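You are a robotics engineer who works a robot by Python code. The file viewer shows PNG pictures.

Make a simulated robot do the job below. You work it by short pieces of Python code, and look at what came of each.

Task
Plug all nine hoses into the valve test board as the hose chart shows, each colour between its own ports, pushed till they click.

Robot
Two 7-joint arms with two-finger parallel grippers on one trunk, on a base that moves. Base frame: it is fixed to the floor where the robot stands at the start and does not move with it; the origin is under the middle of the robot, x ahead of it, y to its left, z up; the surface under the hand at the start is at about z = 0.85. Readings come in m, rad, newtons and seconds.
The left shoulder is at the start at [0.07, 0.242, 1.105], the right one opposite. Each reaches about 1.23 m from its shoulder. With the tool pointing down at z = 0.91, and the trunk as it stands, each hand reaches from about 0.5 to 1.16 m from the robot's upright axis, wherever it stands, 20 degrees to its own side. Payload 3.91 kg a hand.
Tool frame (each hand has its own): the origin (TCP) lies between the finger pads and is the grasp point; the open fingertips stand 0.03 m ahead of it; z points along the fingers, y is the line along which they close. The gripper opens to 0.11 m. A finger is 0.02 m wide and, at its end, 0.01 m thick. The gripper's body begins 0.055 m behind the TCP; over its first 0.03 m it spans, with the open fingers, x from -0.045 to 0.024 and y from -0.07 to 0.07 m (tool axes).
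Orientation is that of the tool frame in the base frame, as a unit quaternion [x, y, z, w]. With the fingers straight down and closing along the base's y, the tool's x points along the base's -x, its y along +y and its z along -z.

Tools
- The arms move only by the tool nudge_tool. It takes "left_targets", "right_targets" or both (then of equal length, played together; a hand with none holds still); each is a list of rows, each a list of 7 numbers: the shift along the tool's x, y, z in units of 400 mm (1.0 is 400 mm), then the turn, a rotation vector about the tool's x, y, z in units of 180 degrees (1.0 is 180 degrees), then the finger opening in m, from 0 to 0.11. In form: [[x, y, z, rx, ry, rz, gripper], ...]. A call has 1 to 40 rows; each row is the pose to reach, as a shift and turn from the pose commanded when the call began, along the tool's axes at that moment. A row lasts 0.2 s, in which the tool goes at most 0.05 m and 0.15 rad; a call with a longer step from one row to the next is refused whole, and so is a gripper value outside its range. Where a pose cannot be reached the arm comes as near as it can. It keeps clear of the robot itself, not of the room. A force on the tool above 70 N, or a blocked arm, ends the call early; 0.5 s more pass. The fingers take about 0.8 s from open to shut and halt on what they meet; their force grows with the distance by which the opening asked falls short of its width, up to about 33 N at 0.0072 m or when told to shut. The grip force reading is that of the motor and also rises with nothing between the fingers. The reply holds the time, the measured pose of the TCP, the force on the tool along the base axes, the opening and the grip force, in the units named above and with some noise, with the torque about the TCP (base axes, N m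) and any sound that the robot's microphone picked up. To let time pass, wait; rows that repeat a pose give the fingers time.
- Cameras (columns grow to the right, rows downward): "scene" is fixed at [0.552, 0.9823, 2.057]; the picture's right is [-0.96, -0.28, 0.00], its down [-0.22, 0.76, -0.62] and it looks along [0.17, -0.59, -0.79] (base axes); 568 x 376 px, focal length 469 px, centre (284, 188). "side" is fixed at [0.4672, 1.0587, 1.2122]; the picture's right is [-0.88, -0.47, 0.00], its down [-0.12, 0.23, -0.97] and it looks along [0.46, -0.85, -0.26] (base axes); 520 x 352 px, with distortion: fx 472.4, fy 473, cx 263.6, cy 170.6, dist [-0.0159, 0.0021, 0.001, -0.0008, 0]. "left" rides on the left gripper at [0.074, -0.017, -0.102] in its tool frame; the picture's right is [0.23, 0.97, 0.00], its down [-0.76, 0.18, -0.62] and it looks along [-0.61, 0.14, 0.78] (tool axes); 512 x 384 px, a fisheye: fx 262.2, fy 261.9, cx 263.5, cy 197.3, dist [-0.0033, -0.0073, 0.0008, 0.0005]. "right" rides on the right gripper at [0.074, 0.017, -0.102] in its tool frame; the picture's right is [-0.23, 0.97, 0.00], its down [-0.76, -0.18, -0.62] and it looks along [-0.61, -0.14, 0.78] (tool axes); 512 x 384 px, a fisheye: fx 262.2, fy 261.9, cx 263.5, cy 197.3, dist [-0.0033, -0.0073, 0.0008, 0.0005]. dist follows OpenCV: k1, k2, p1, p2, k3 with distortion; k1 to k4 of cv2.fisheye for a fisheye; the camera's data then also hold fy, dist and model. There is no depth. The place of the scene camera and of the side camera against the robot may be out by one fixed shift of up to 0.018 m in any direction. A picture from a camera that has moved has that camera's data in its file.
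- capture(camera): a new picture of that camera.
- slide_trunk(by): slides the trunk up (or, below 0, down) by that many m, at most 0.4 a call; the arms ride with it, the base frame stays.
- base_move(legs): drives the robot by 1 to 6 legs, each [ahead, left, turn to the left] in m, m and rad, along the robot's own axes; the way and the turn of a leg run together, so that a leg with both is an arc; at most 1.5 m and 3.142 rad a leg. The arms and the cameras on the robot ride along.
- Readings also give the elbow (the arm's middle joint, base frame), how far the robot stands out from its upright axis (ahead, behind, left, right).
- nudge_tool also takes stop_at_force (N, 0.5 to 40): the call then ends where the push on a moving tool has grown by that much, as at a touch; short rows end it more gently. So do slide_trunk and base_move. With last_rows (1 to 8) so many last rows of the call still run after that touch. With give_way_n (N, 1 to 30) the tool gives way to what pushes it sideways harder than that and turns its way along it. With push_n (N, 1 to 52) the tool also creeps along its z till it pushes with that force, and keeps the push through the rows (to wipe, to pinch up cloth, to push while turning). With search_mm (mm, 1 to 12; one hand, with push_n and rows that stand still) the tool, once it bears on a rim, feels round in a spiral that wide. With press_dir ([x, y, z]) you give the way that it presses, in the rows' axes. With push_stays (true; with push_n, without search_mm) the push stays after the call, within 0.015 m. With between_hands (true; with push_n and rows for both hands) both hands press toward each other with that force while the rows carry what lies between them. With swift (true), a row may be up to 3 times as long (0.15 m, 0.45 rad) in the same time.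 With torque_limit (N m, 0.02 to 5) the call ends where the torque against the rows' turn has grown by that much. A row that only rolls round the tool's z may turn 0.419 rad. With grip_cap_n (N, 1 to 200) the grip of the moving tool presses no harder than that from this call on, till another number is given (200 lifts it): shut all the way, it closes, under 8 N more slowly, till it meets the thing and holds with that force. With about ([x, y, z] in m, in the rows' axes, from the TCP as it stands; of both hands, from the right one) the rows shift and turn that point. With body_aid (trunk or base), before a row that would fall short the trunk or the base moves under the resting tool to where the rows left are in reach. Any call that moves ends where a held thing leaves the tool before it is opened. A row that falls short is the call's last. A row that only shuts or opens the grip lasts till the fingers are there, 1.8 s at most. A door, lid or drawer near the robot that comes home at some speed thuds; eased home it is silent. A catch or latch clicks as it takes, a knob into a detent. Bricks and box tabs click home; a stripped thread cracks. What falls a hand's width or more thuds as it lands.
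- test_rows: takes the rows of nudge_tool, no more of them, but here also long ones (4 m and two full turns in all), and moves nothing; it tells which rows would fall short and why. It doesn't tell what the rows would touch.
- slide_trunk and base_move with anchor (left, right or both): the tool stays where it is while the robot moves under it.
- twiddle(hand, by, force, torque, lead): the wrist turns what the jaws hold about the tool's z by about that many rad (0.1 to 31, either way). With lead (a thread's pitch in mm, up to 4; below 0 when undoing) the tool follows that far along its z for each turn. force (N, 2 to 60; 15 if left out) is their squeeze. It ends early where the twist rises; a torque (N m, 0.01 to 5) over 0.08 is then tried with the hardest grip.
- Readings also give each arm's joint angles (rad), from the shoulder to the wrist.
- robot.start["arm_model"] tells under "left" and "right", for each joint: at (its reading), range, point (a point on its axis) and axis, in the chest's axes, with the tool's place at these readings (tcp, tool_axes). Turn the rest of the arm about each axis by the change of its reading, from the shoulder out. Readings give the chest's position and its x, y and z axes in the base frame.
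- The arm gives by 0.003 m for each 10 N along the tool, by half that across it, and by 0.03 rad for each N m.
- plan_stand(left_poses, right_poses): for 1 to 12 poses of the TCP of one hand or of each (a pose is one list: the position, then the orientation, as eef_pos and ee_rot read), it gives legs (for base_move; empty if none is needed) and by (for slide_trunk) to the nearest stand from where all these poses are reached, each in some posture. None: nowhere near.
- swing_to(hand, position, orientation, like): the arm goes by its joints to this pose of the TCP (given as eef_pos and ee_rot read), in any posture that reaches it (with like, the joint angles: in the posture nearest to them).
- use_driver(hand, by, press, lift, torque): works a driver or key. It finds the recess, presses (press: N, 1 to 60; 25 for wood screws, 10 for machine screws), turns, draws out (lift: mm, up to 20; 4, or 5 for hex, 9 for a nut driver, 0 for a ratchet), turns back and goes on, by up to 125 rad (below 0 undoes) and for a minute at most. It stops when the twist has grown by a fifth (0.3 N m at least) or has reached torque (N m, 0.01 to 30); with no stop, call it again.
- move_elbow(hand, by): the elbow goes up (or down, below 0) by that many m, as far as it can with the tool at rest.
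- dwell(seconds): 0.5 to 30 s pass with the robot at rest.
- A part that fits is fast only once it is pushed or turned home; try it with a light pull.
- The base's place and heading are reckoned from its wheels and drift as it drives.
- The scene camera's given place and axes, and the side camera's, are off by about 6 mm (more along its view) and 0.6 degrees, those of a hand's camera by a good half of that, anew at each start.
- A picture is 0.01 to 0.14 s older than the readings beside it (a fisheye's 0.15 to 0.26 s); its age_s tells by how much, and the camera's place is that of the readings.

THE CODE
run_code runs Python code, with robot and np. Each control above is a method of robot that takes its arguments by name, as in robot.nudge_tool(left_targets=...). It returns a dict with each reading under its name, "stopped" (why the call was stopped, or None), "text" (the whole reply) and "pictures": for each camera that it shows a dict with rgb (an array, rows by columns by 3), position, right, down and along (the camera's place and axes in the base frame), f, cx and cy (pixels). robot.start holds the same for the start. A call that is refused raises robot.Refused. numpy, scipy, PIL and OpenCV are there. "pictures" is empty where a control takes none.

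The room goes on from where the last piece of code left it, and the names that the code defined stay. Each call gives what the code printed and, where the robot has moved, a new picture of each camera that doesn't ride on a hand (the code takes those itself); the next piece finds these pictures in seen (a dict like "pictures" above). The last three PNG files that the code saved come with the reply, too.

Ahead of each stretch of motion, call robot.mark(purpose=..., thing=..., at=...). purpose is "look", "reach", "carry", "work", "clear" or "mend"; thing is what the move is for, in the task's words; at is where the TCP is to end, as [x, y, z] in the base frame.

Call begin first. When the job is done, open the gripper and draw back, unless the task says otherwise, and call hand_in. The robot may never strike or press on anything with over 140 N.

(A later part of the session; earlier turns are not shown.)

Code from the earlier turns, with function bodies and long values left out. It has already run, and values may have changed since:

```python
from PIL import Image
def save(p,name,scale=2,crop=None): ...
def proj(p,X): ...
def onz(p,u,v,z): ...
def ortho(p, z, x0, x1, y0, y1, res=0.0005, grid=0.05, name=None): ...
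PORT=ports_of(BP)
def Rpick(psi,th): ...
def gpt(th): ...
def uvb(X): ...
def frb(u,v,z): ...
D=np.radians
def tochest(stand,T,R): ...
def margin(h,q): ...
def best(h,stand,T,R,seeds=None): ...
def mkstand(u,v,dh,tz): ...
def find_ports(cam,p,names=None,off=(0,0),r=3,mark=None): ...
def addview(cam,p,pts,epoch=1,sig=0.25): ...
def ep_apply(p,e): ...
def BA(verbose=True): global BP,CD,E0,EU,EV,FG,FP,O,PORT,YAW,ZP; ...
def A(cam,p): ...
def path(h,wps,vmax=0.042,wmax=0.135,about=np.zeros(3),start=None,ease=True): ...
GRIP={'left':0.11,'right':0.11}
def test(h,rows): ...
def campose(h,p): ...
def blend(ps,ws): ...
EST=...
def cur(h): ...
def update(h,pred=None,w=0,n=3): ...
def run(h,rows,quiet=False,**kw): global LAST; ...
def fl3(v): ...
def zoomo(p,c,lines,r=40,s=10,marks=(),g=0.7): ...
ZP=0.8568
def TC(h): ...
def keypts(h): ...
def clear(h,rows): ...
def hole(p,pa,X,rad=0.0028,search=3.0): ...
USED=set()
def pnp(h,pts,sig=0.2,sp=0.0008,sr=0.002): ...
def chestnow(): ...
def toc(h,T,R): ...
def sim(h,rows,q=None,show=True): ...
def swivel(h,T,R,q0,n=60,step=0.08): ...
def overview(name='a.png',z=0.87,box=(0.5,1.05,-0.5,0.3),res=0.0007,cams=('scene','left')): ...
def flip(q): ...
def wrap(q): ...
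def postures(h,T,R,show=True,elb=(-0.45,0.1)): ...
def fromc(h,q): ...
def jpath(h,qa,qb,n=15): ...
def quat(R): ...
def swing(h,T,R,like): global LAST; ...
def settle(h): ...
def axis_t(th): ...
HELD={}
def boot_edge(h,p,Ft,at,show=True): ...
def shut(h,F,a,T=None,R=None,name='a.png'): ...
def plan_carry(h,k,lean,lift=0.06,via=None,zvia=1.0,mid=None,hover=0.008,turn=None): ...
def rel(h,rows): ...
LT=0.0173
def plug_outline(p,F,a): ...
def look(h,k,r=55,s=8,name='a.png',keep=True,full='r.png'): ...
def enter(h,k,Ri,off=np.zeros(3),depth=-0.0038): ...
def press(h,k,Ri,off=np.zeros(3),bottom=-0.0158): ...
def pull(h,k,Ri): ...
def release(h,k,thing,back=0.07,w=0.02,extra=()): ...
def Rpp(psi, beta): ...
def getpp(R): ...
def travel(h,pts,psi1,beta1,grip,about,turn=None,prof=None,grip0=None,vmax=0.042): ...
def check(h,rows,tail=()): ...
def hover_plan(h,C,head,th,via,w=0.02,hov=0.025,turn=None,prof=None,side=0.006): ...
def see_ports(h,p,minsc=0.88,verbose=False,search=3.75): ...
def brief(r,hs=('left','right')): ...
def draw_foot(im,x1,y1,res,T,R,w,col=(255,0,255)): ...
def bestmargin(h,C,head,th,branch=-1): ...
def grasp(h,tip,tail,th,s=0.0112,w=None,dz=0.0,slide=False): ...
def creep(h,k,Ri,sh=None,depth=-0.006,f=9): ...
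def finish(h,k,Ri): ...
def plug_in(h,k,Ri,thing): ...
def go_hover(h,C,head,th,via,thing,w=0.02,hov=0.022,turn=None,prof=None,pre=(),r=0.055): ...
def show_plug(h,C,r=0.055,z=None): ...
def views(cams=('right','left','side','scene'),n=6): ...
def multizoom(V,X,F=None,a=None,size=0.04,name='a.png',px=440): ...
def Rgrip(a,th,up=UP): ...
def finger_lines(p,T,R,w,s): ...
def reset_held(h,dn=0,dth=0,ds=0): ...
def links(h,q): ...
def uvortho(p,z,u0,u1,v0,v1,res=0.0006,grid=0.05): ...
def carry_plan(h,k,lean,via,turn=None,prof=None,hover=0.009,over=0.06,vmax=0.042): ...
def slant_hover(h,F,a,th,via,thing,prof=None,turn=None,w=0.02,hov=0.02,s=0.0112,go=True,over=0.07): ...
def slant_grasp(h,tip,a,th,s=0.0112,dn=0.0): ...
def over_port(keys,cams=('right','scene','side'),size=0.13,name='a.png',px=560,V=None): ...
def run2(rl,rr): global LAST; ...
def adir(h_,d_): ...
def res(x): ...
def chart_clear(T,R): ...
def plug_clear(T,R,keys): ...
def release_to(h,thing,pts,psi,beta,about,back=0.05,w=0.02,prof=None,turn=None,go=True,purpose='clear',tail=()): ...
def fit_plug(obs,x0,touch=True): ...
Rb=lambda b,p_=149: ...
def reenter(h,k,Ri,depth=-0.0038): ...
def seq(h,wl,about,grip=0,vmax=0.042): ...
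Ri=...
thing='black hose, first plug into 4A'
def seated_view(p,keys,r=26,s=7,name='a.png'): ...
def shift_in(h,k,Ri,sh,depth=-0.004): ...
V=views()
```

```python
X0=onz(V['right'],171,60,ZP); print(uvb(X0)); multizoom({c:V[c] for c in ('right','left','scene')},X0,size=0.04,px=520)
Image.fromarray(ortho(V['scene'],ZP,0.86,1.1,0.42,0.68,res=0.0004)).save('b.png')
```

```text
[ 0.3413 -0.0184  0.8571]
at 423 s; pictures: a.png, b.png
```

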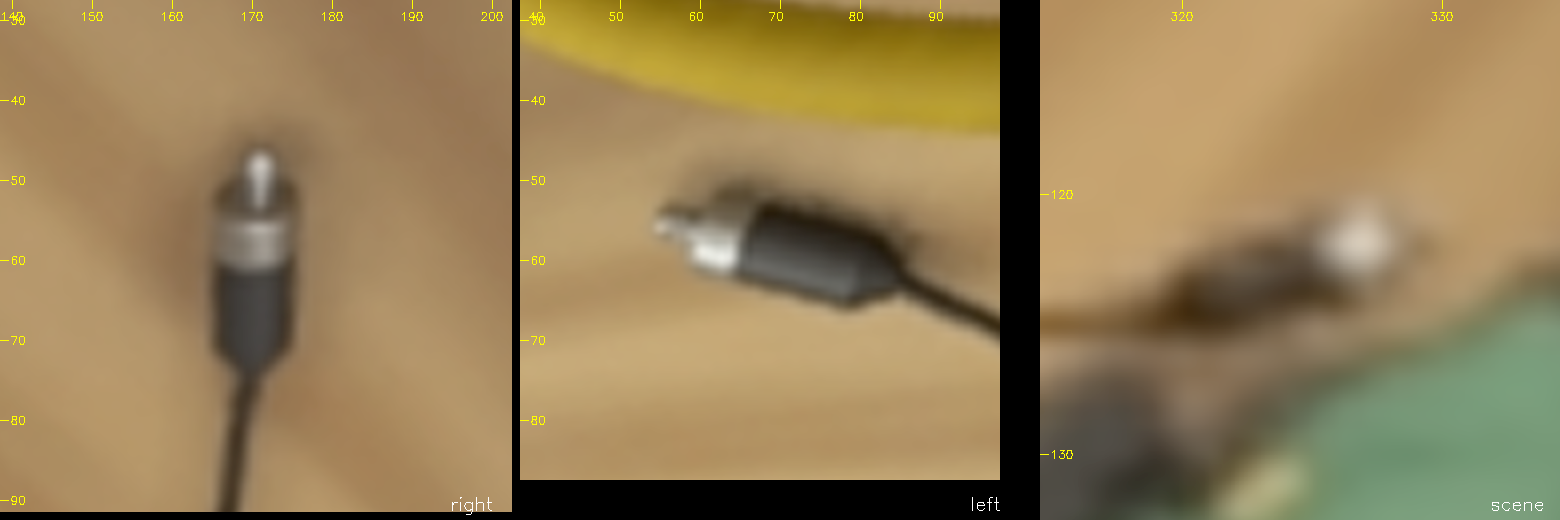

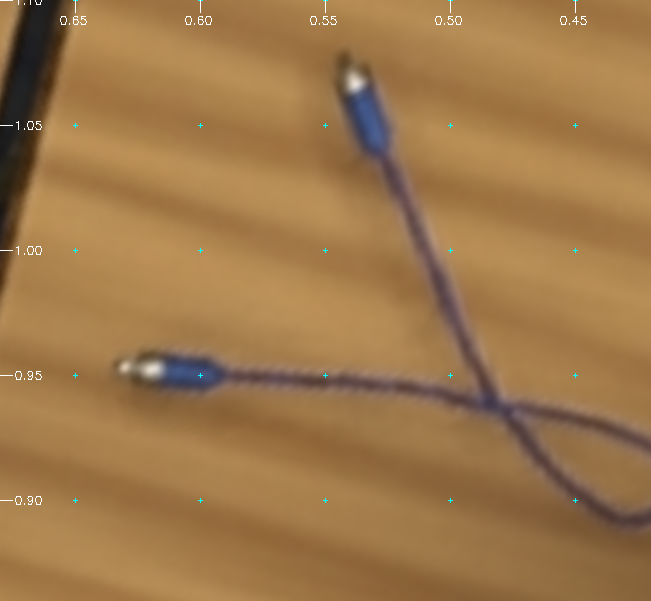

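```python
obs=[(V['right'],0,171.2,46,0.5),(V['right'],0.0432,169.8,74.6,0.7),(V['left'],0,54.3,55,1.0),(V['left'],0.0432,85.5,62.5,1.0)]
tip,a,x=fit_plug(obs,np.r_[X0,D(220),D(3)]); F=tip-LT*a; V0=V; hdR=np.degrees(x[3]); CR=F-0.006*a
thR=D(44); T,R=cur('right'); p0=T+R@gpt(thR); print(uvb(p0),np.degrees(getpp(R)))
rowsR,okR,atR=hover_plan('right',CR[:2],hdR,thR,[frb(0.36,-0.06,1.0)],prof=[0.5,0.95,1],hov=0.022)
Q,M,E=sim('right',rowsR,show=False); print(np.round(M.min(0),2),np.round([uvb(x_) for x_ in links('right',Q[-1])[3:]],3).tolist()); Rg=Rpick(D(hdR),thR); print('chart',chart_clear(atR,Rg))
thL=D(42); T,R=cur('left'); p0=T+R@gpt(thL); print(uvb(p0),np.degrees(getpp(R)))
rowsL,okL,atL=hover_plan('left',(0.9515,0.605),87,thL,[p0+[0,0,0.09],frb(-0.15,-0.09,1.12),frb(-0.46,-0.06,1.06)],prof=[(0,0.08),(0.3,0.45),0.95,1,1],hov=0.022)
Q,M,E=sim('left',rowsL,show=False); print(np.round(M.min(0),2),np.round([uvb(x_) for x_ in links('left',Q[-1])[3:]],3).tolist())
```

```text
tip [ 0.3572 -0.0302  0.8565] tail [ 0.3235 -0.0031  0.857 ] head/dip [217.2   0.7] res [-0.3  0.9  0.1 -0.5 -0.2 -1.  -1.   0.2 -0.2]
[ 0.3604 -0.1213  1.0396] [-114.7886  122.2061]
yaw -28 pitch -78
sim end [ 1.48  0.53 -2.3   1.46  1.61 -1.59  0.06] min margin 0.26 j3 row 13 maxerr 0.0002
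clear body/fingers/chart [0.0282 0.0234 0.0086] [12 12 12] 13
14 rows: every row is in reach
[1.25 0.95 0.27 0.4  1.15 0.4  2.21] [[0.499, -0.151, 1.38], [0.424, -0.056, 1.269], [0.221, 0.079, 1.034], [0.252, 0.055, 0.995], [0.327, -0.006, 0.901]]
chart 0.04825332726700941
[ 0.1011 -0.0426  0.9707] [154.0159 133.8692]
yaw -67 pitch -92
sim end [ 1.39  0.9  -2.19  1.65  0.97 -1.59 -0.36] min margin 0.15 j6 row 17 maxerr 0.0001
clear body/fingers/chart [0.0543 0.0234 0.1463] [23 23  0] 24
25 rows: every row is in reach
[1.34 0.79 0.37 0.3  1.36 0.15 1.32] [[-0.656, -0.281, 1.364], [-0.591, -0.18, 1.252], [-0.394, -0.017, 1.028], [-0.434, -0.025, 0.991], [-0.533, -0.044, 0.901]]
at 423 s; pictures: scene, side
```

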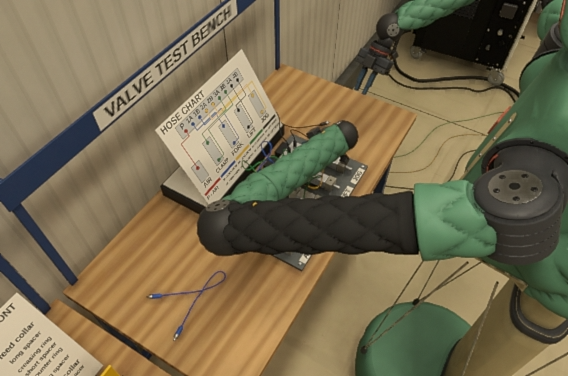

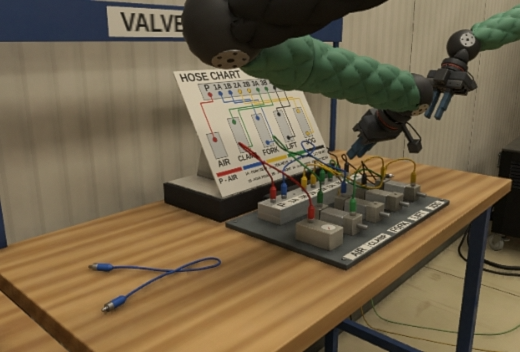

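```python
thR=D(52); T,R=cur('right')
rowsR,okR,atR=hover_plan('right',CR[:2],hdR,thR,[frb(0.36,-0.06,1.0)],prof=[0.5,0.95,1],hov=0.022)
Q,M,E=sim('right',rowsR,show=False); print(np.round([uvb(x_) for x_ in links('right',Q[-1])[5:]],3).tolist())
thing='black hose 4A-LIFT front, second plug'
if okR and okL:
    robot.mark(purpose='reach',thing=thing+' (right hand); last blue hose (left hand)',at=fl3(atR))
    run2(rowsL,[(T,R,GRIP['right'])]*(len(rowsL)-len(rowsR))+rowsR)
    show_plug('left',(0.9515,0.605)); Image.open('a.png').save('b.png')
    show_plug('right',CR)
```

```text
yaw -28 pitch -70
sim end [ 1.49  0.59 -2.28  1.53  1.57 -1.47  0.07] min margin 0.28 j3 row 12 maxerr 0.0002
clear body/fingers/chart [0.0426 0.0235 0.0311] [11 11 11] 12
13 rows: every row is in reach
[[0.239, 0.064, 1.053], [0.266, 0.043, 1.01], [0.33, -0.009, 0.903]]
left pos [0.9499 0.5894 0.8962] F [-0.2, 0.0, 1.2] M [-0.03, -0.02, 0.03] w 0.0195 q [ 1.42  0.92 -2.19  1.69  0.98 -1.61 -0.36]
   t: 429.0
  err mm [-0.6  0.8 -3.9] rot [-0.0062  0.0002  0.0037]
{}
right pos [ 0.7775 -0.2596  0.9026] F [0.6, -0.7, 0.0] M [0.03, -0.01, 0.01] w 0.0199 q [ 1.45  0.66 -2.15  1.57  1.49 -1.57  0.07]
   t: 429.0
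  err mm [ 1.1 -2.9 -1.1] rot [ 0.0014 -0.0033  0.004 ]
{}
at 429 s; pictures: scene, side, b.png, a.png, r.png
```

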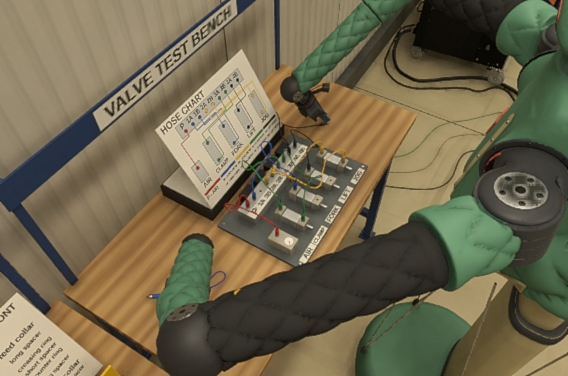

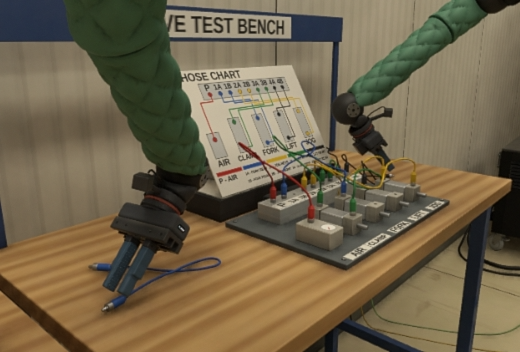

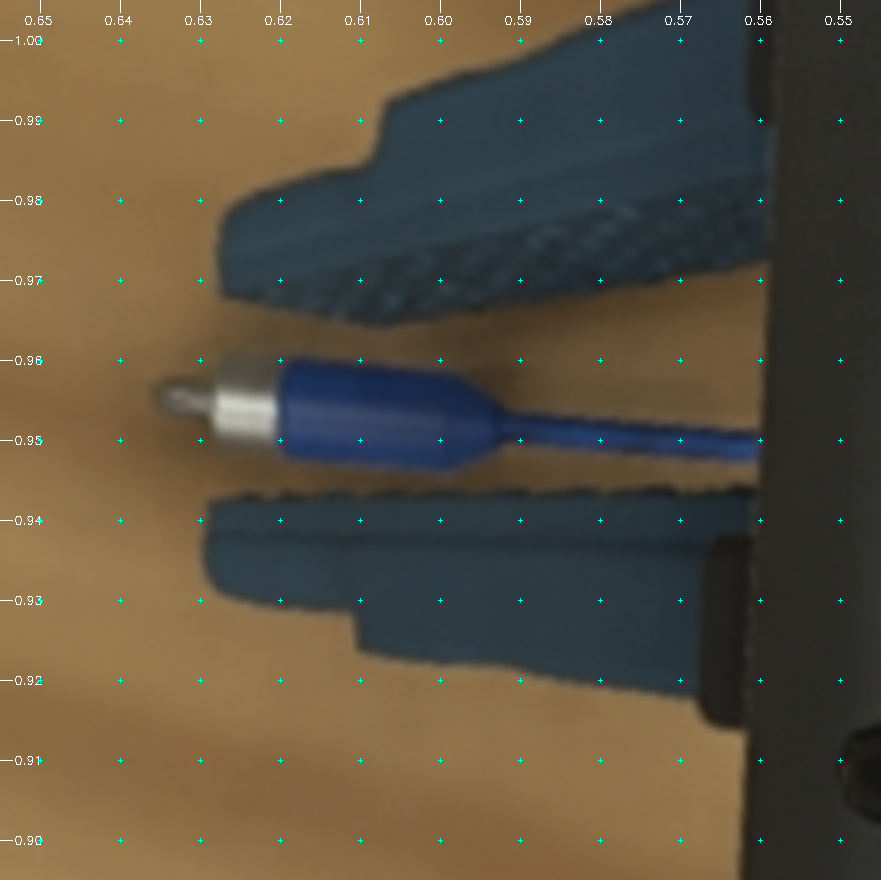

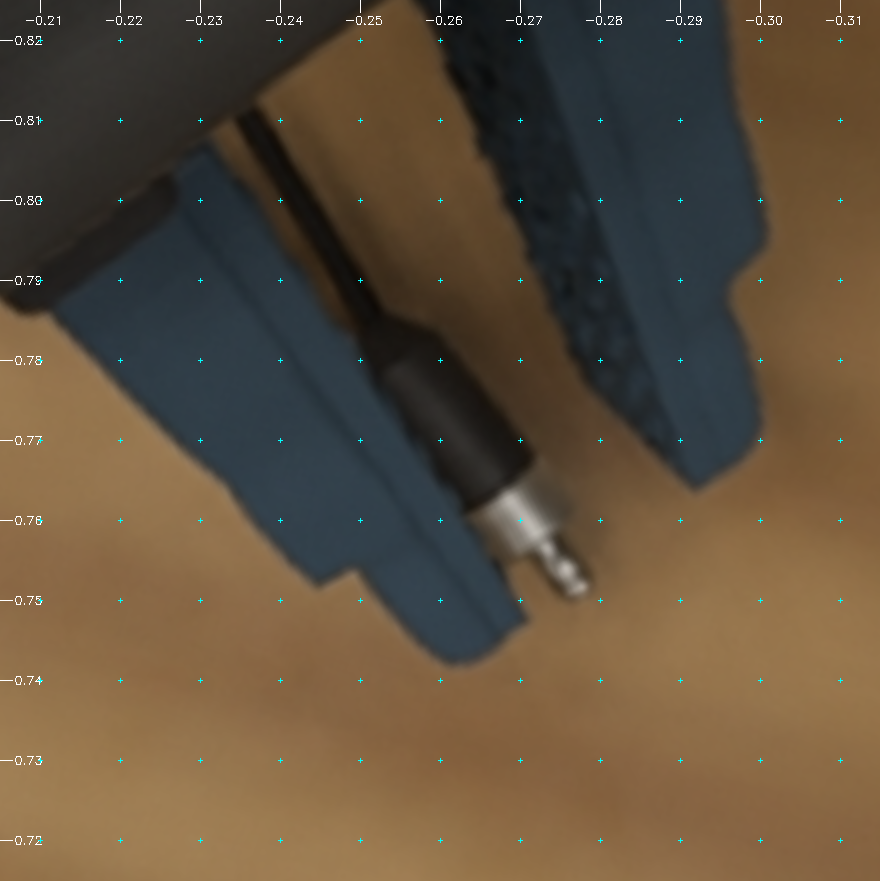

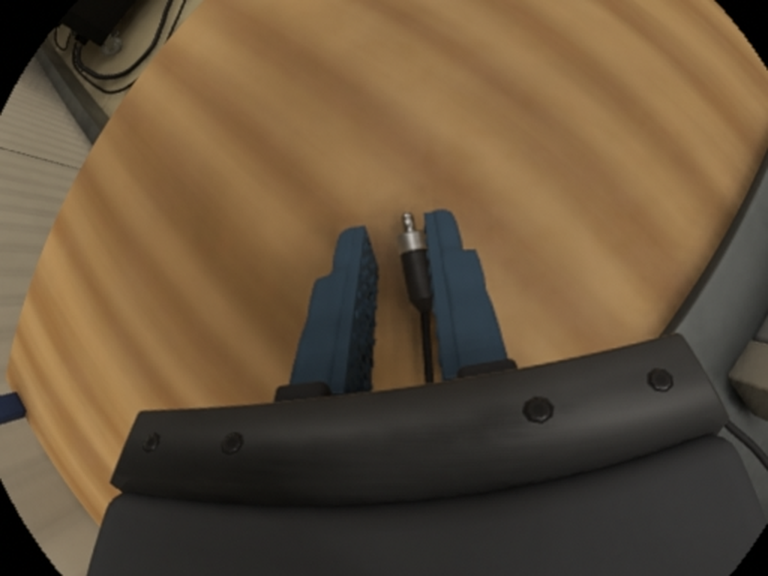

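```python
H=grasp('right',(0.7503,-0.2778),(0.7854,-0.2515),thR); print(H)
V=over_port(['LIFTf','FORKf','1B'],cams=('scene','side'),size=0.2,name='r.png',px=820)
```

```text
len 0.04386000455996329 head -143.1562290187898
right pos [ 0.7821 -0.2519  0.8827] F [0.3, -0.6, -0.1] M [-0.02, 0.0, -0.03] w 0.0199 q [ 1.42  0.64 -2.15  1.53  1.5  -1.56  0.08]
   t: 430.3
  err mm [0.1 1.7 1.3] rot [ 0.0001  0.0005 -0.0079]
{}
left to go mm [-0.  -0.6 -0.4]
right pos [ 0.7831 -0.2517  0.8825] F [0.3, 0.0, -0.5] M [0.03, -0.03, 0.03] w 0.0115 q [ 1.42  0.64 -2.15  1.53  1.5  -1.56  0.08]
   t: 431.5
  err mm [0.  1.4 1.4] rot [-0.0013  0.0009 -0.0045]
{}
ds 0.0007 axis over low corner 0.0053 edge ahead of low corner 0.0125
{'Ft': array([0.0036, 0.    , 0.0336]), 'at': array([0.7876, 0.    , 0.6161]), 'th': np.float64(0.9069576737051759), 'tip': array([0.0173, 0.    , 0.0442])}
at 432 s; pictures: scene, side, b.png, a.png, r.png
```

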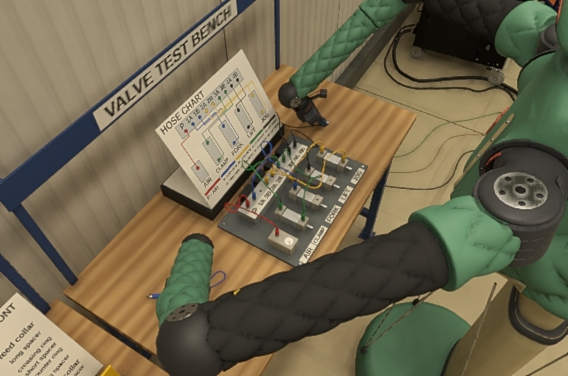

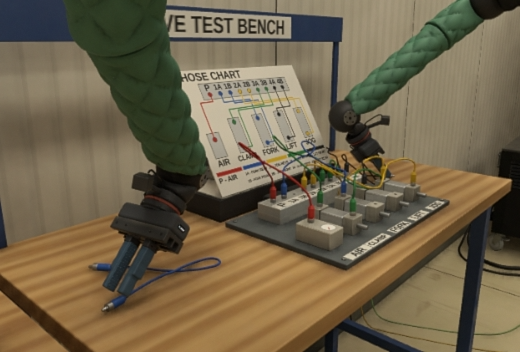

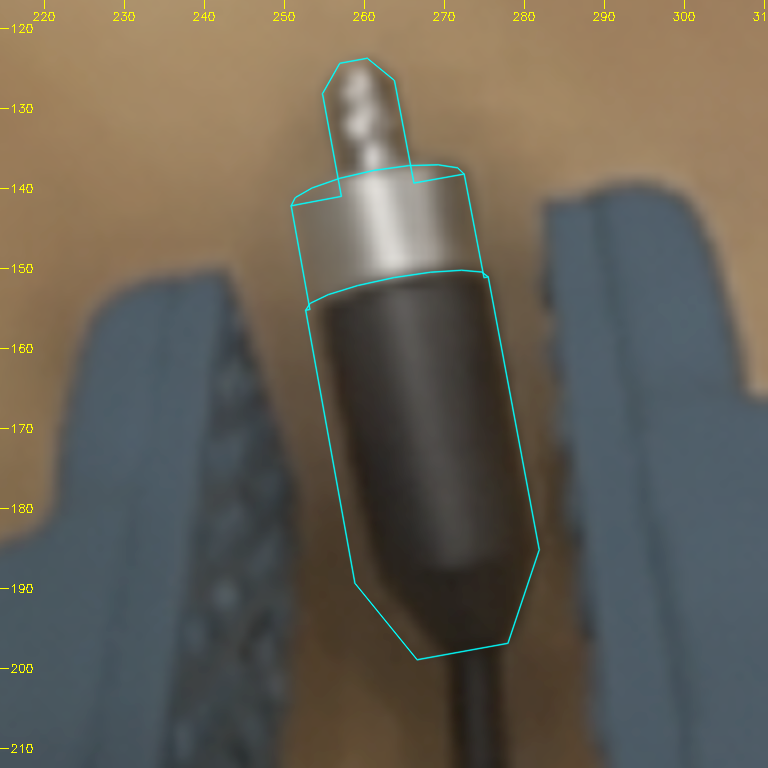

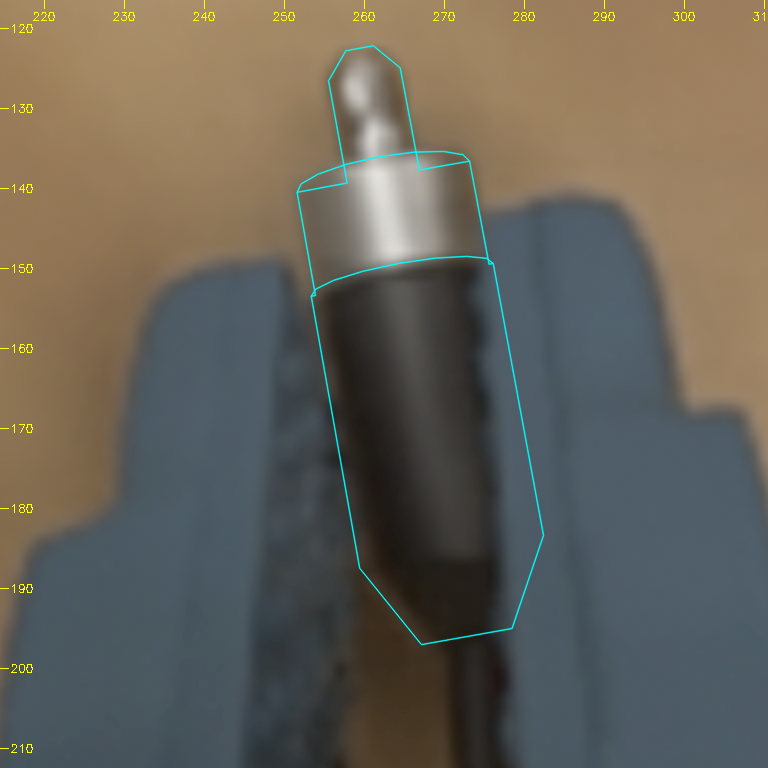

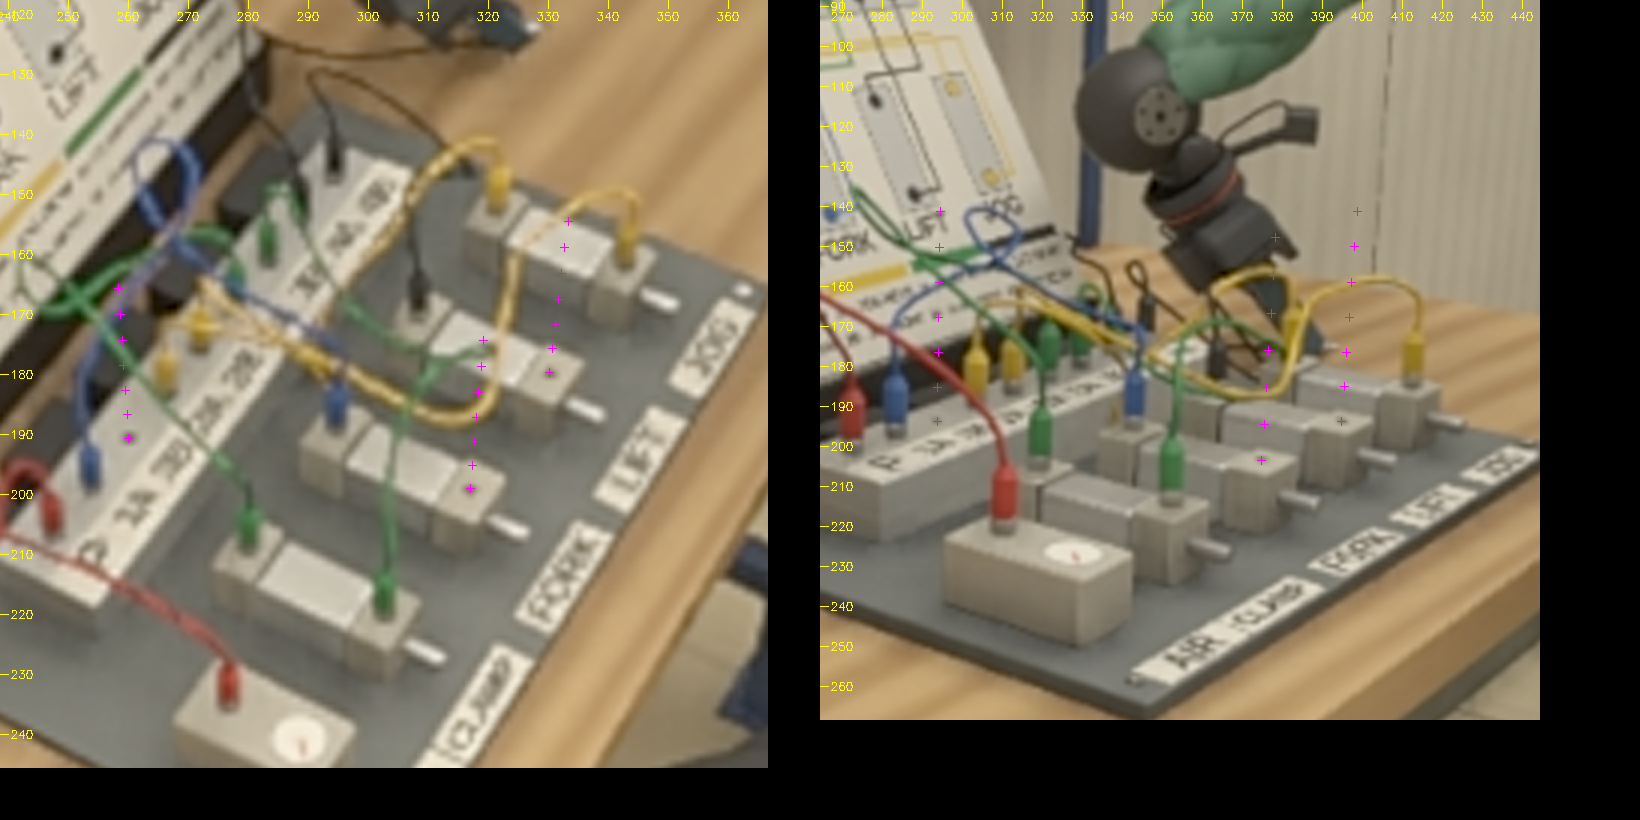

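```python
thing='black hose, second plug into LIFT front'
rows,Ri,ok=carry_plan('right','LIFTf',3,[(-0.005,-0.005,0.05),frb(0.27,-0.08,1.02),frb(0.11,-0.165,1.02)],prof=[0.03,0.35,0.8,1,1],over=0.05)
Q,M,E=sim('right',rows,show=False); print(np.round(M.min(0),2))
if ok and M[:,3].min()>0.04:
    robot.mark(purpose='carry',thing=thing,at=fl3(rows[-1][0])); run('right',rows); settle('right'); look('right','LIFTf')
    V=views(); T,R=EST['right']; H=HELD['right']
    multizoom({c:V[c] for c in ('side','scene')},PORT['LIFTf']+[0,0,0.012],T+R@H['Ft'],R@H['at'],size=0.03,name='b.png',px=600)
```

```text
yaw -48 pitch 90
sim end [ 1.07  0.68 -2.07  2.26 -0.18 -1.55  1.92] min margin 0.05 j4 row 12 maxerr 0.0002
clear body/fingers/chart [0.0418 0.0211 0.028 ] [0 0 0] 17
20 rows: every row is in reach
[1.38 1.07 0.42 0.05 1.35 0.41 1.1 ]
right pos [0.6578 0.0324 0.9484] F [0.2, 0.5, 0.4] M [-0.03, 0.03, 0.03] w 0.0115 q [ 1.09  0.68 -2.05  2.31 -0.14 -1.58  1.9 ]
   t: 435.3
  err mm [0.7 2.7 0.3] rot [-0.0024  0.0009  0.0008]
{}
{}
tip mm [0.5 1.8 9.2]
at 435 s; pictures: scene, side, a.png, r.png, b.png
```

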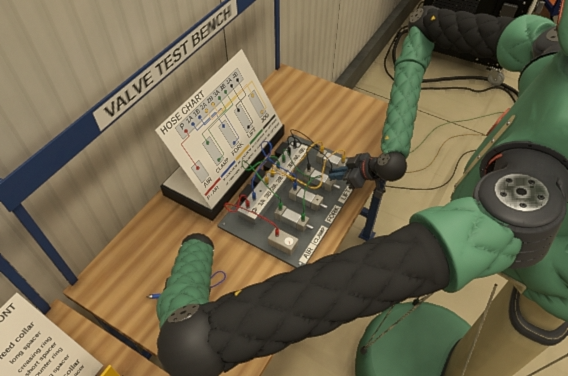

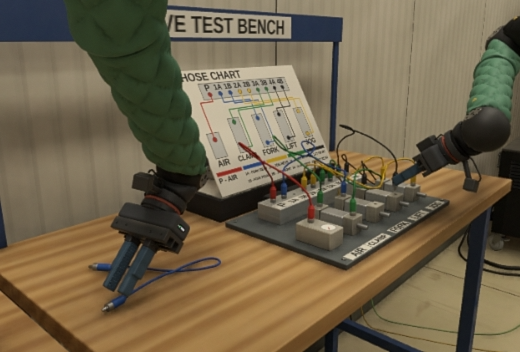

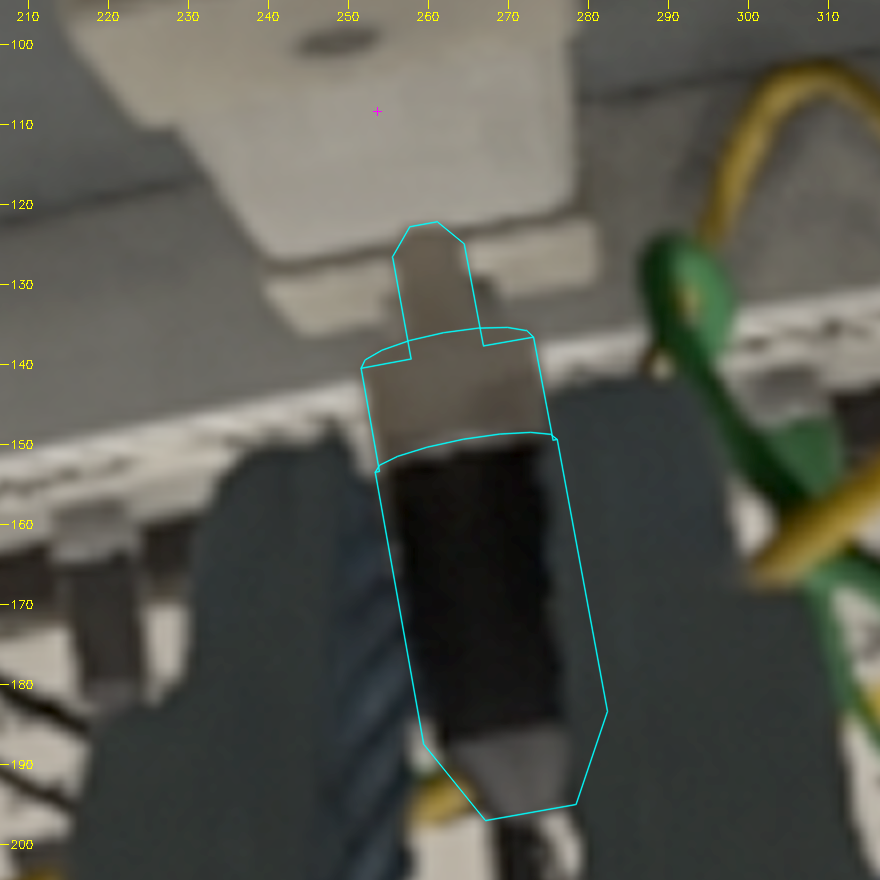

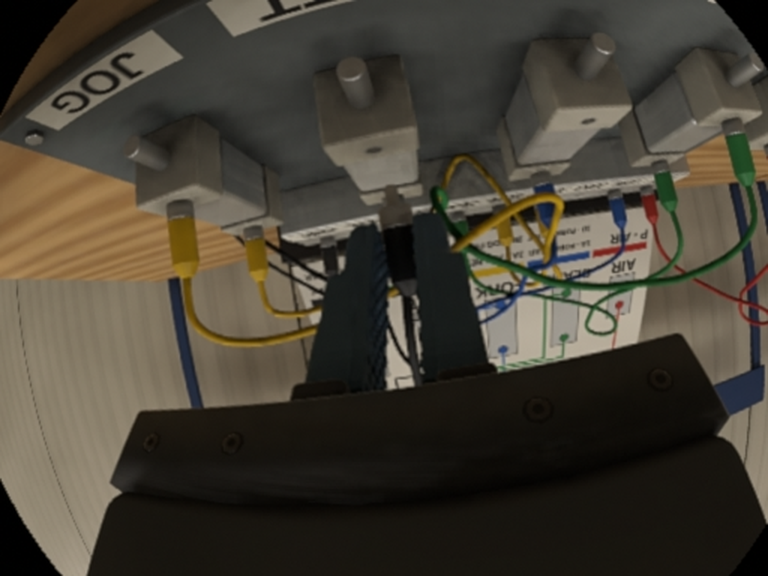

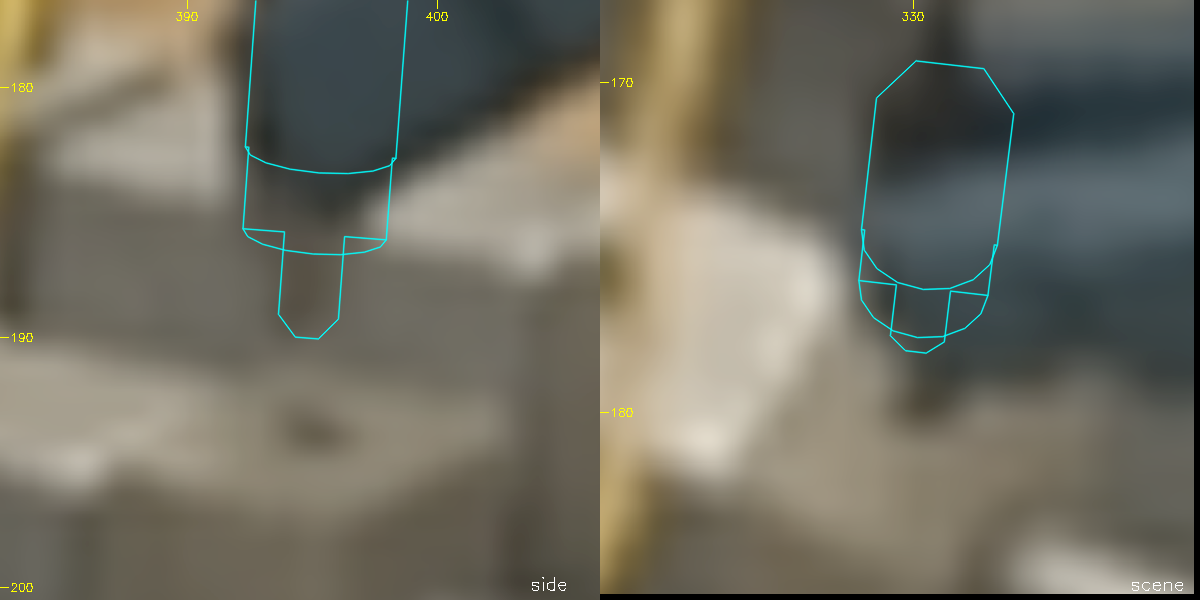

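```python
p=robot.capture(camera='right'); print({k:v for k,v in p['pictures']['right'].items() if k in('age_s',)},p.get('time'))
LAST=robot.dwell(seconds=0.5); mm=update('right',None,0,n=5); brief(LAST,('right',)); settle('right'); look('right','LIFTf')
V=views(('right',)); seated_view(V['right'],['JOGf','JOGr','CLAMPf','CLAMPr','1A','FORKr'],r=28,s=8,name='b.png')
```

```text
{'age_s': 0.211} None
right pos [0.6581 0.0325 0.9487] F [0.0, -0.1, 0.1] M [-0.01, 0.04, -0.02] w 0.0115 q [ 1.09  0.68 -2.05  2.31 -0.14 -1.58  1.9 ]
   t: 435.8
{'FORKf': array([-1.5,  0.3])}
{'FORKf': array([-1.5,  0.3])}
tip mm [1.3 2.4 9.1]
at 436 s; pictures: scene, side, a.png, r.png, b.png
```

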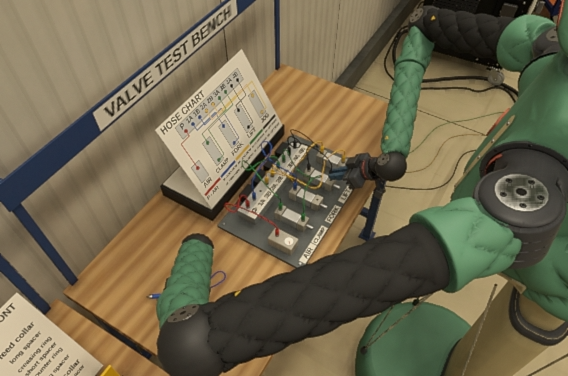

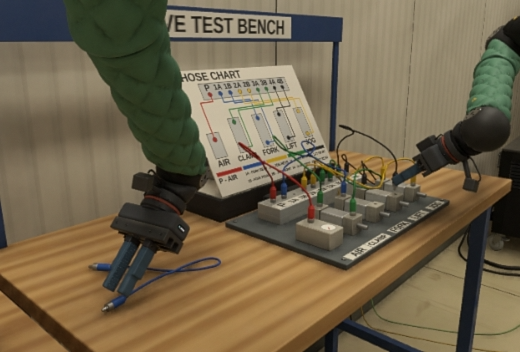

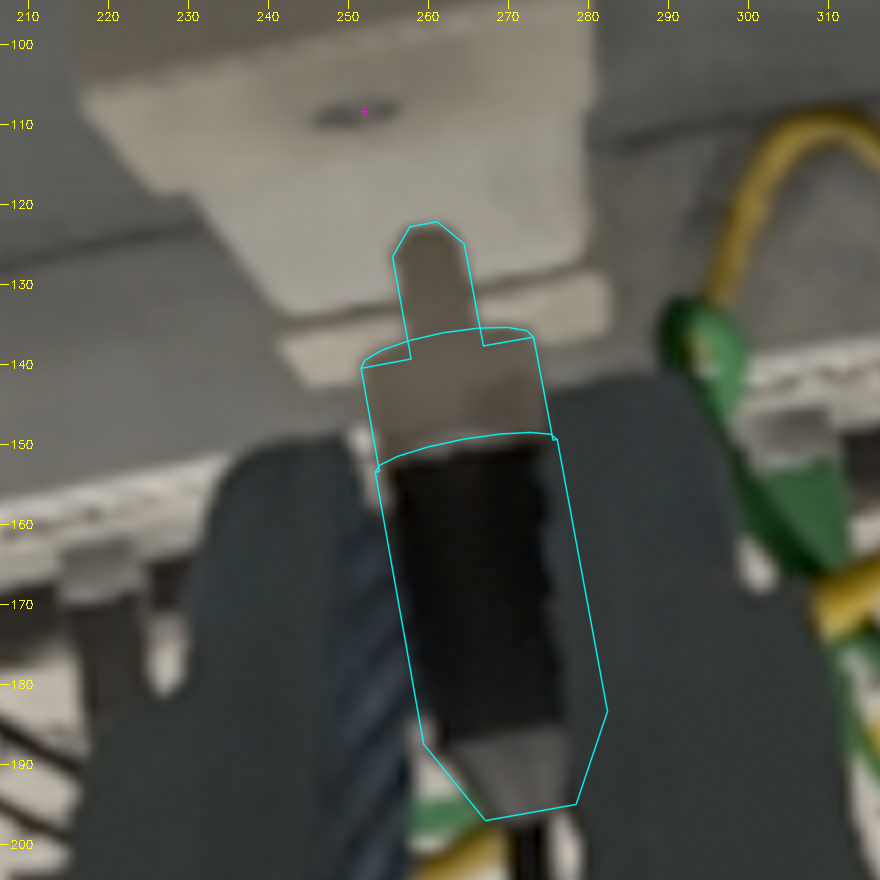

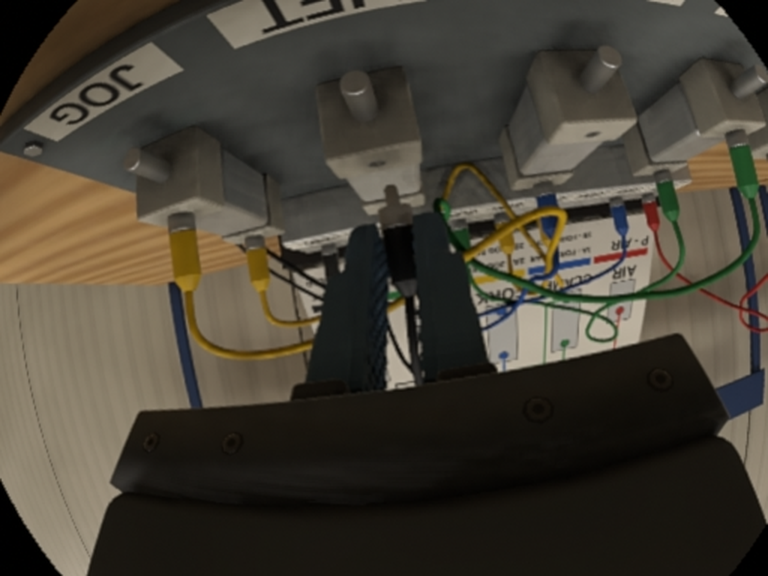

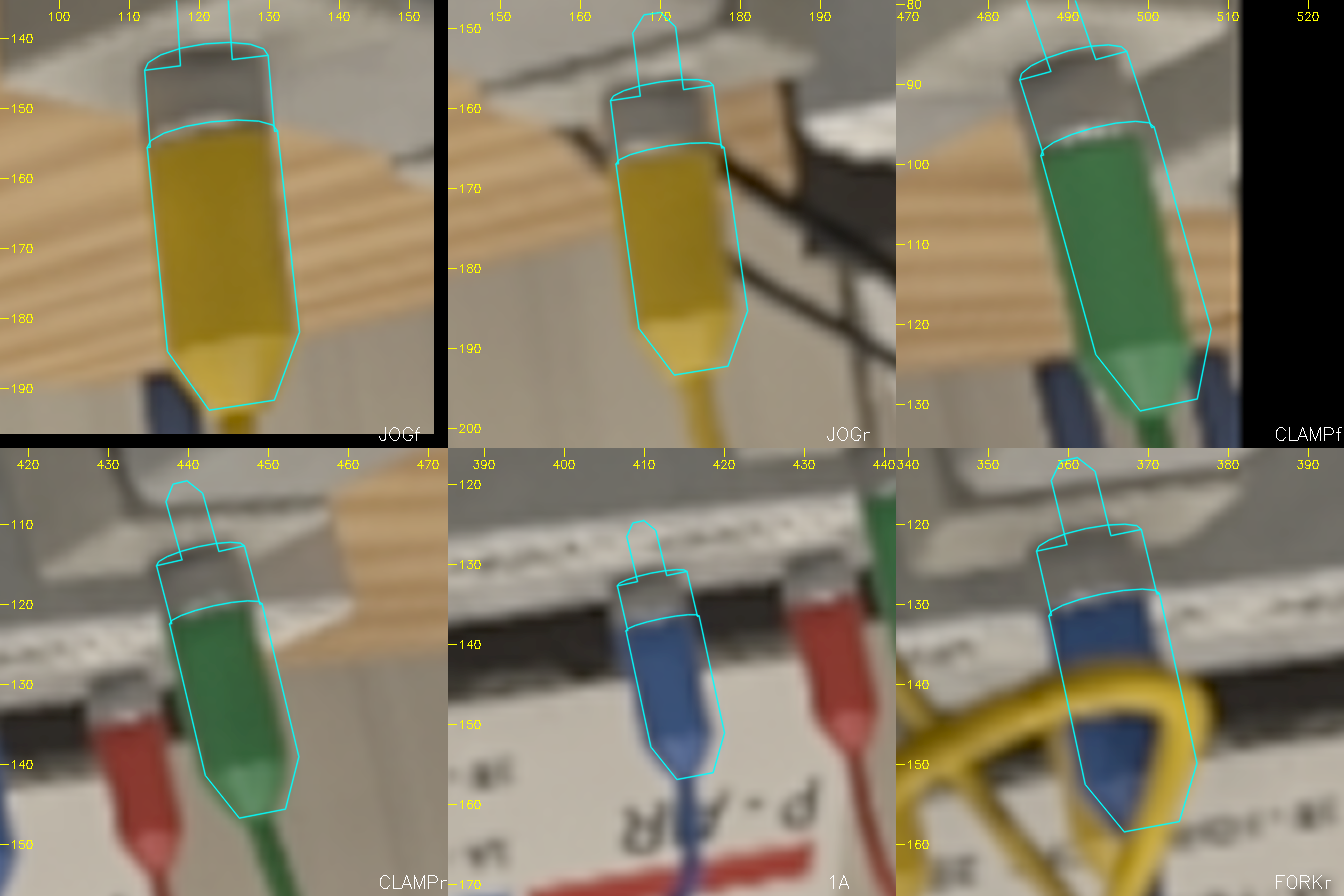

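```python
p=V['right']; off={'FORKf':(-1.5,0.3),'JOGf':(-0.4,0.3),'CLAMPf':(-1.2,0.4),'JOGr':(-0.7,0.3),'1A':(-0.9,0.0)}
pts={k:tuple(proj(p,PORT[k])+o) for k,o in off.items()}; pts['LIFTf']=(251.2,108.8)
EST['right']=pnp('right',pts,sig=0.3,sp=0.0012); T,R=EST['right']; print(np.round((T+R@H['tip']-PORT['LIFTf'])*1e3,1))
r=plug_in('right','LIFTf',Ri,thing); print(r)
```

```text
pnp n 6 d mm [-0.4  0.8  0.1] rot [ 0.0001 -0.0002  0.0015] rms 0.11 max 0.19
[0.9 3.2 9.2]
right pos [0.6571 0.03   0.9361] F [-0.6, 2.8, 3.4] M [0.07, -0.05, 0.08] w 0.0115 q [ 1.08  0.69 -2.06  2.29 -0.17 -1.56  1.91]
   t: 437.5
  err mm [-0.3 -0.7  0.6] rot [ 0.0013 -0.0064  0.0025]
{'FORKf': array([-0.3, -3. ])}
tip mm [-0.  -0.2 -3.6]
right pos [0.6551 0.0304 0.9275] F [1.5, -1.1, 19.8] M [-0.16, -0.55, -0.03] w 0.0116 q [ 1.07  0.68 -2.07  2.27 -0.2  -1.56  1.92]
   t: 439.3 ; heard: snap
  err mm [-1.6 -0.4  4.3] rot [-0.0025 -0.0227 -0.0002]
{'FORKf': array([-0.7, -2. ])}
tip mm [ -0.8  -0.1 -11. ]
right pos [0.6569 0.0286 0.9306] F [-1.5, 2.2, -8.8] M [0.13, 0.25, 0.03] w 0.0115 q [ 1.07  0.69 -2.06  2.28 -0.16 -1.55  1.91]
   t: 440.2
  err mm [-0.3 -1.6 -3.1] rot [0.0034 0.0101 0.0019]
{'FORKf': array([-1.6,  1.2])}
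tip mm [-0.8 -1.  -9.2]
HOLDS LIFTf
True
at 440 s; pictures: scene, side, a.png
```

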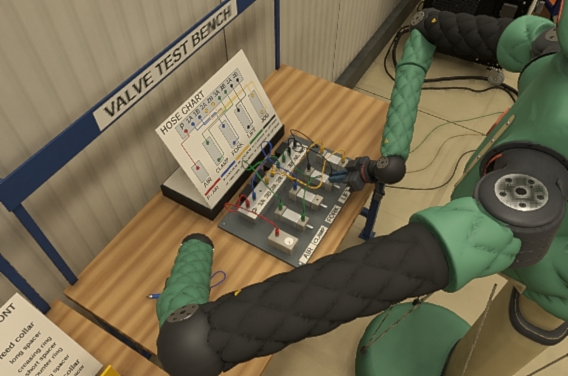

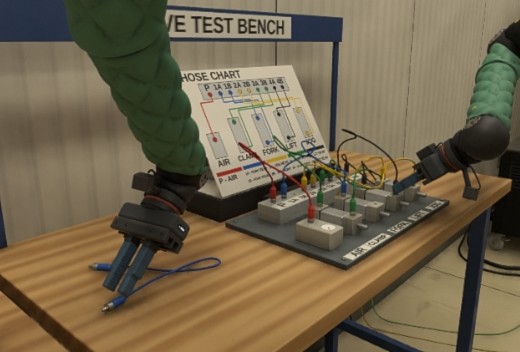

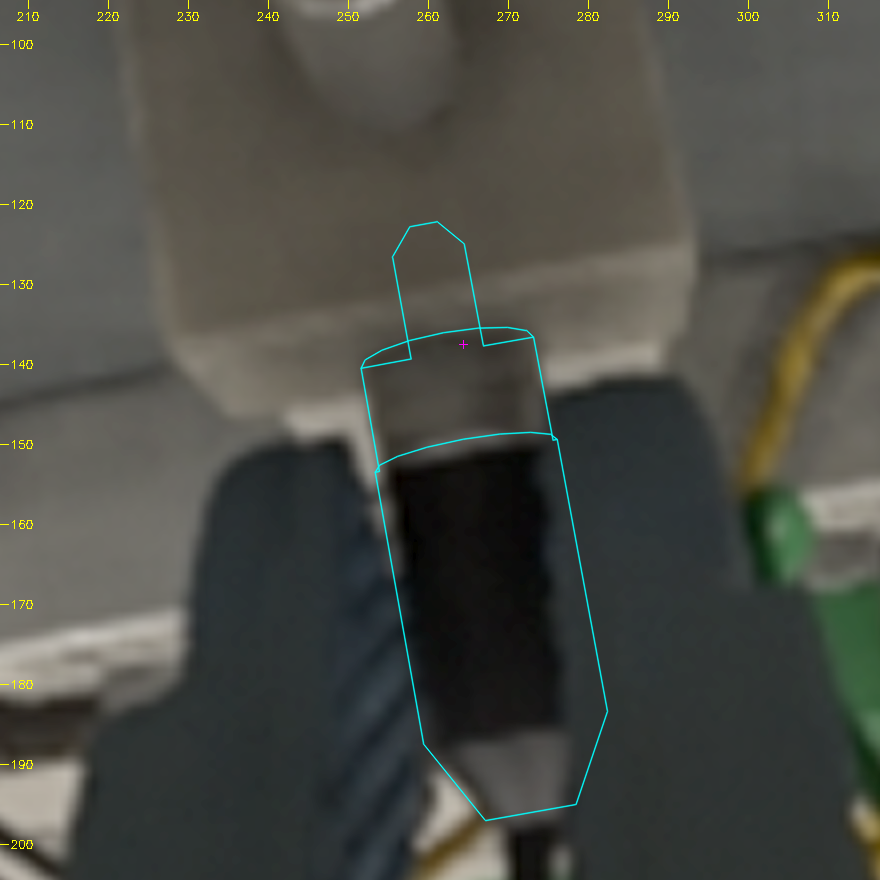

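```python
gg=gpt(D(50)); tc=TC('right'); Rf=Rpick(D(230),D(118)); Pf=frb(0.27,-0.20,1.09); Tf=Pf-Rf@gg
print({k:np.round(proj(tc,(PORT[k]-Tf)@Rf)) for k in ('1B','FORKf','P','4B','JOGf')})
rows,ok=release_to('right',thing,[frb(0.13,-0.225,1.0),Pf],D(230),D(118),gg,back=0.04,prof=[(0.2,0.9),1],go=False)
n=len(rows); rows=[(T,R,0.02+0.06*np.clip((i-5)/(n-7),0,1)) for i,(T,R,_) in enumerate(rows)]
Q,M,E=sim('right',rows,show=False); print(np.round(M.min(0),2),np.round(M[:,3],2))
if ok and M[:,3].min()>0.02:
    robot.mark(purpose='clear',thing=thing,at=fl3(rows[-1][0])); run('right',rows); settle('right')
    V=over_port(['1B','FORKf'],cams=('right','scene','side'),size=0.17,name='b.png')
    update('left',EST['left'],4,n=5); show_plug('left',(0.9515,0.605)); save(V['right'],'r.png',2)
```

```text
{'1B': array([279., 182.]), 'FORKf': array([336., 139.]), 'P': array([295., 191.]), '4B': array([205., 143.]), 'JOGf': array([279.,  80.])}
yaw 61 pitch -23
sim end [ 1.94  1.38 -2.4   2.44  1.26 -0.73 -0.04] min margin 0.00 j4 row 6 maxerr 0.0100
clear body/fingers/chart [0.0647 0.0025 0.2235] [0 0 0] 14
14 rows: right hand would fall short: row 8, 9, 10, 11 (row 8: joint 4 at its end (1 is at the shoulder); short by 0.025 m and 0.122 rad; another posture of the arm reaches the last pose; with body_aid the robot looks for a place from which the rows are in reach)
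[1.03 1.09 0.17 0.   1.6  0.42 1.09] [0.24 0.24 0.2  0.12 0.05 0.01 0.   0.   0.   0.   0.01 0.04 0.06 0.08]
at 440 s; pictures: scene, side
```

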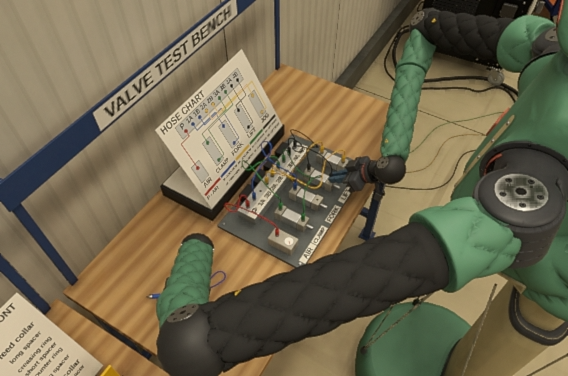

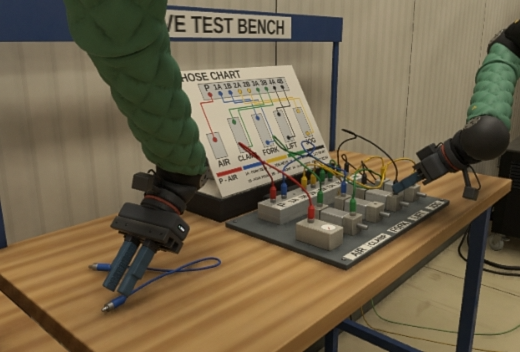

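```python
def release_seq(h,wl,about,back=0.04,w=0.02,w_end=None):
    T,R=cur(h); T0=T+[0,0,-0.001]; Tb=T0-back*R[:,2]; p0_,b0=getpp(R); p0_=D(wl[0][1])+wrap(p0_-D(wl[0][1])); prev=(Tb+R@about,p0_,b0); wps=[(prev[0],R,w)]
    for P,ps,be in wl:
        P=np.array(P,float); ps=D(ps); be=D(be); m=max(1,int(np.ceil(max(abs(ps-prev[1]),abs(be-prev[2]))/0.8)))
        for j in range(1,m+1): s=j/m; wps.append((prev[0]+(P-prev[0])*s,Rpick(prev[1]+(ps-prev[1])*s,prev[2]+(be-prev[2])*s),w))
        prev=(P,ps,be)
    rows=[(T0,R,w),(T0,R,w)]+path(h,wps,about=about,start=(T0,R,w)); n=len(rows)
    if w_end: rows=[(T,R,w+(w_end-w)*float(np.clip((i-n*0.55)/(n*0.35),0,1))) for i,(T,R,_) in enumerate(rows)]
    return rows
Pf=frb(0.30,-0.16,1.07); Rf=Rpick(D(238),D(118)); Tf=Pf-Rf@gg
print({k:np.round(proj(tc,(PORT[k]-Tf)@Rf)) for k in ('1B','FORKf','P','4B','JOGf')})
rows=release_seq('right',[(frb(0.11,-0.215,0.965),180,112),(frb(0.22,-0.205,1.01),215,105),(Pf,238,118)],gg,back=0.035,w_end=0.08)
ok=check('right',rows); Q,M,E=sim('right',rows,show=False); print(np.round(M.min(0),2),np.round(M[:,3],2)); print([np.round(uvb(T+R@gg),3).tolist() for T,R,_ in rows[:8]])
if ok and M[:,3].min()>0.02:
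    robot.mark(purpose='clear',thing=thing,at=fl3(rows[-1][0])); run('right',rows); settle('right')
    V=over_port(['1B','FORKf'],cams=('right','scene','side'),size=0.17,name='b.png')
    update('left',EST['left'],4,n=5); show_plug('left',(0.9515,0.605)); save(V['right'],'r.png',2)
```

```text
{'1B': array([277., 192.]), 'FORKf': array([343., 155.]), 'P': array([290., 202.]), '4B': array([216., 149.]), 'JOGf': array([308.,  95.])}
sim end [ 1.85  1.36 -2.3   2.3   1.49 -0.73 -0.41] min margin 0.07 j4 row 9 maxerr 0.0001
clear body/fingers/chart [0.0647 0.0025 0.2235] [0 0 0] 17
17 rows: every row is in reach
[1.12 1.09 0.26 0.07 1.37 0.43 1.09] [0.24 0.24 0.2  0.14 0.11 0.09 0.09 0.09 0.08 0.07 0.08 0.09 0.1  0.12 0.16 0.2  0.22]
[[0.081, -0.17, 0.918], [0.081, -0.17, 0.918], [0.081, -0.185, 0.93], [0.084, -0.203, 0.945], [0.089, -0.209, 0.952], [0.096, -0.212, 0.956], [0.104, -0.214, 0.961], [0.114, -0.216, 0.968]]
right pos [ 0.6211 -0.205   1.0924] F [0.5, -1.1, -0.3] M [-0.04, 0.02, -0.03] w 0.0797 q [ 1.72  1.4  -2.15  2.32  1.46 -0.76 -0.39]
   t: 445.7
  err mm [-6.1  0.9  1.6] rot [-0.0028 -0.0149 -0.0059]
{'1B': array([-0.3, -0.3])}
at 446 s; pictures: scene, side, b.png, a.png, r.png
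```

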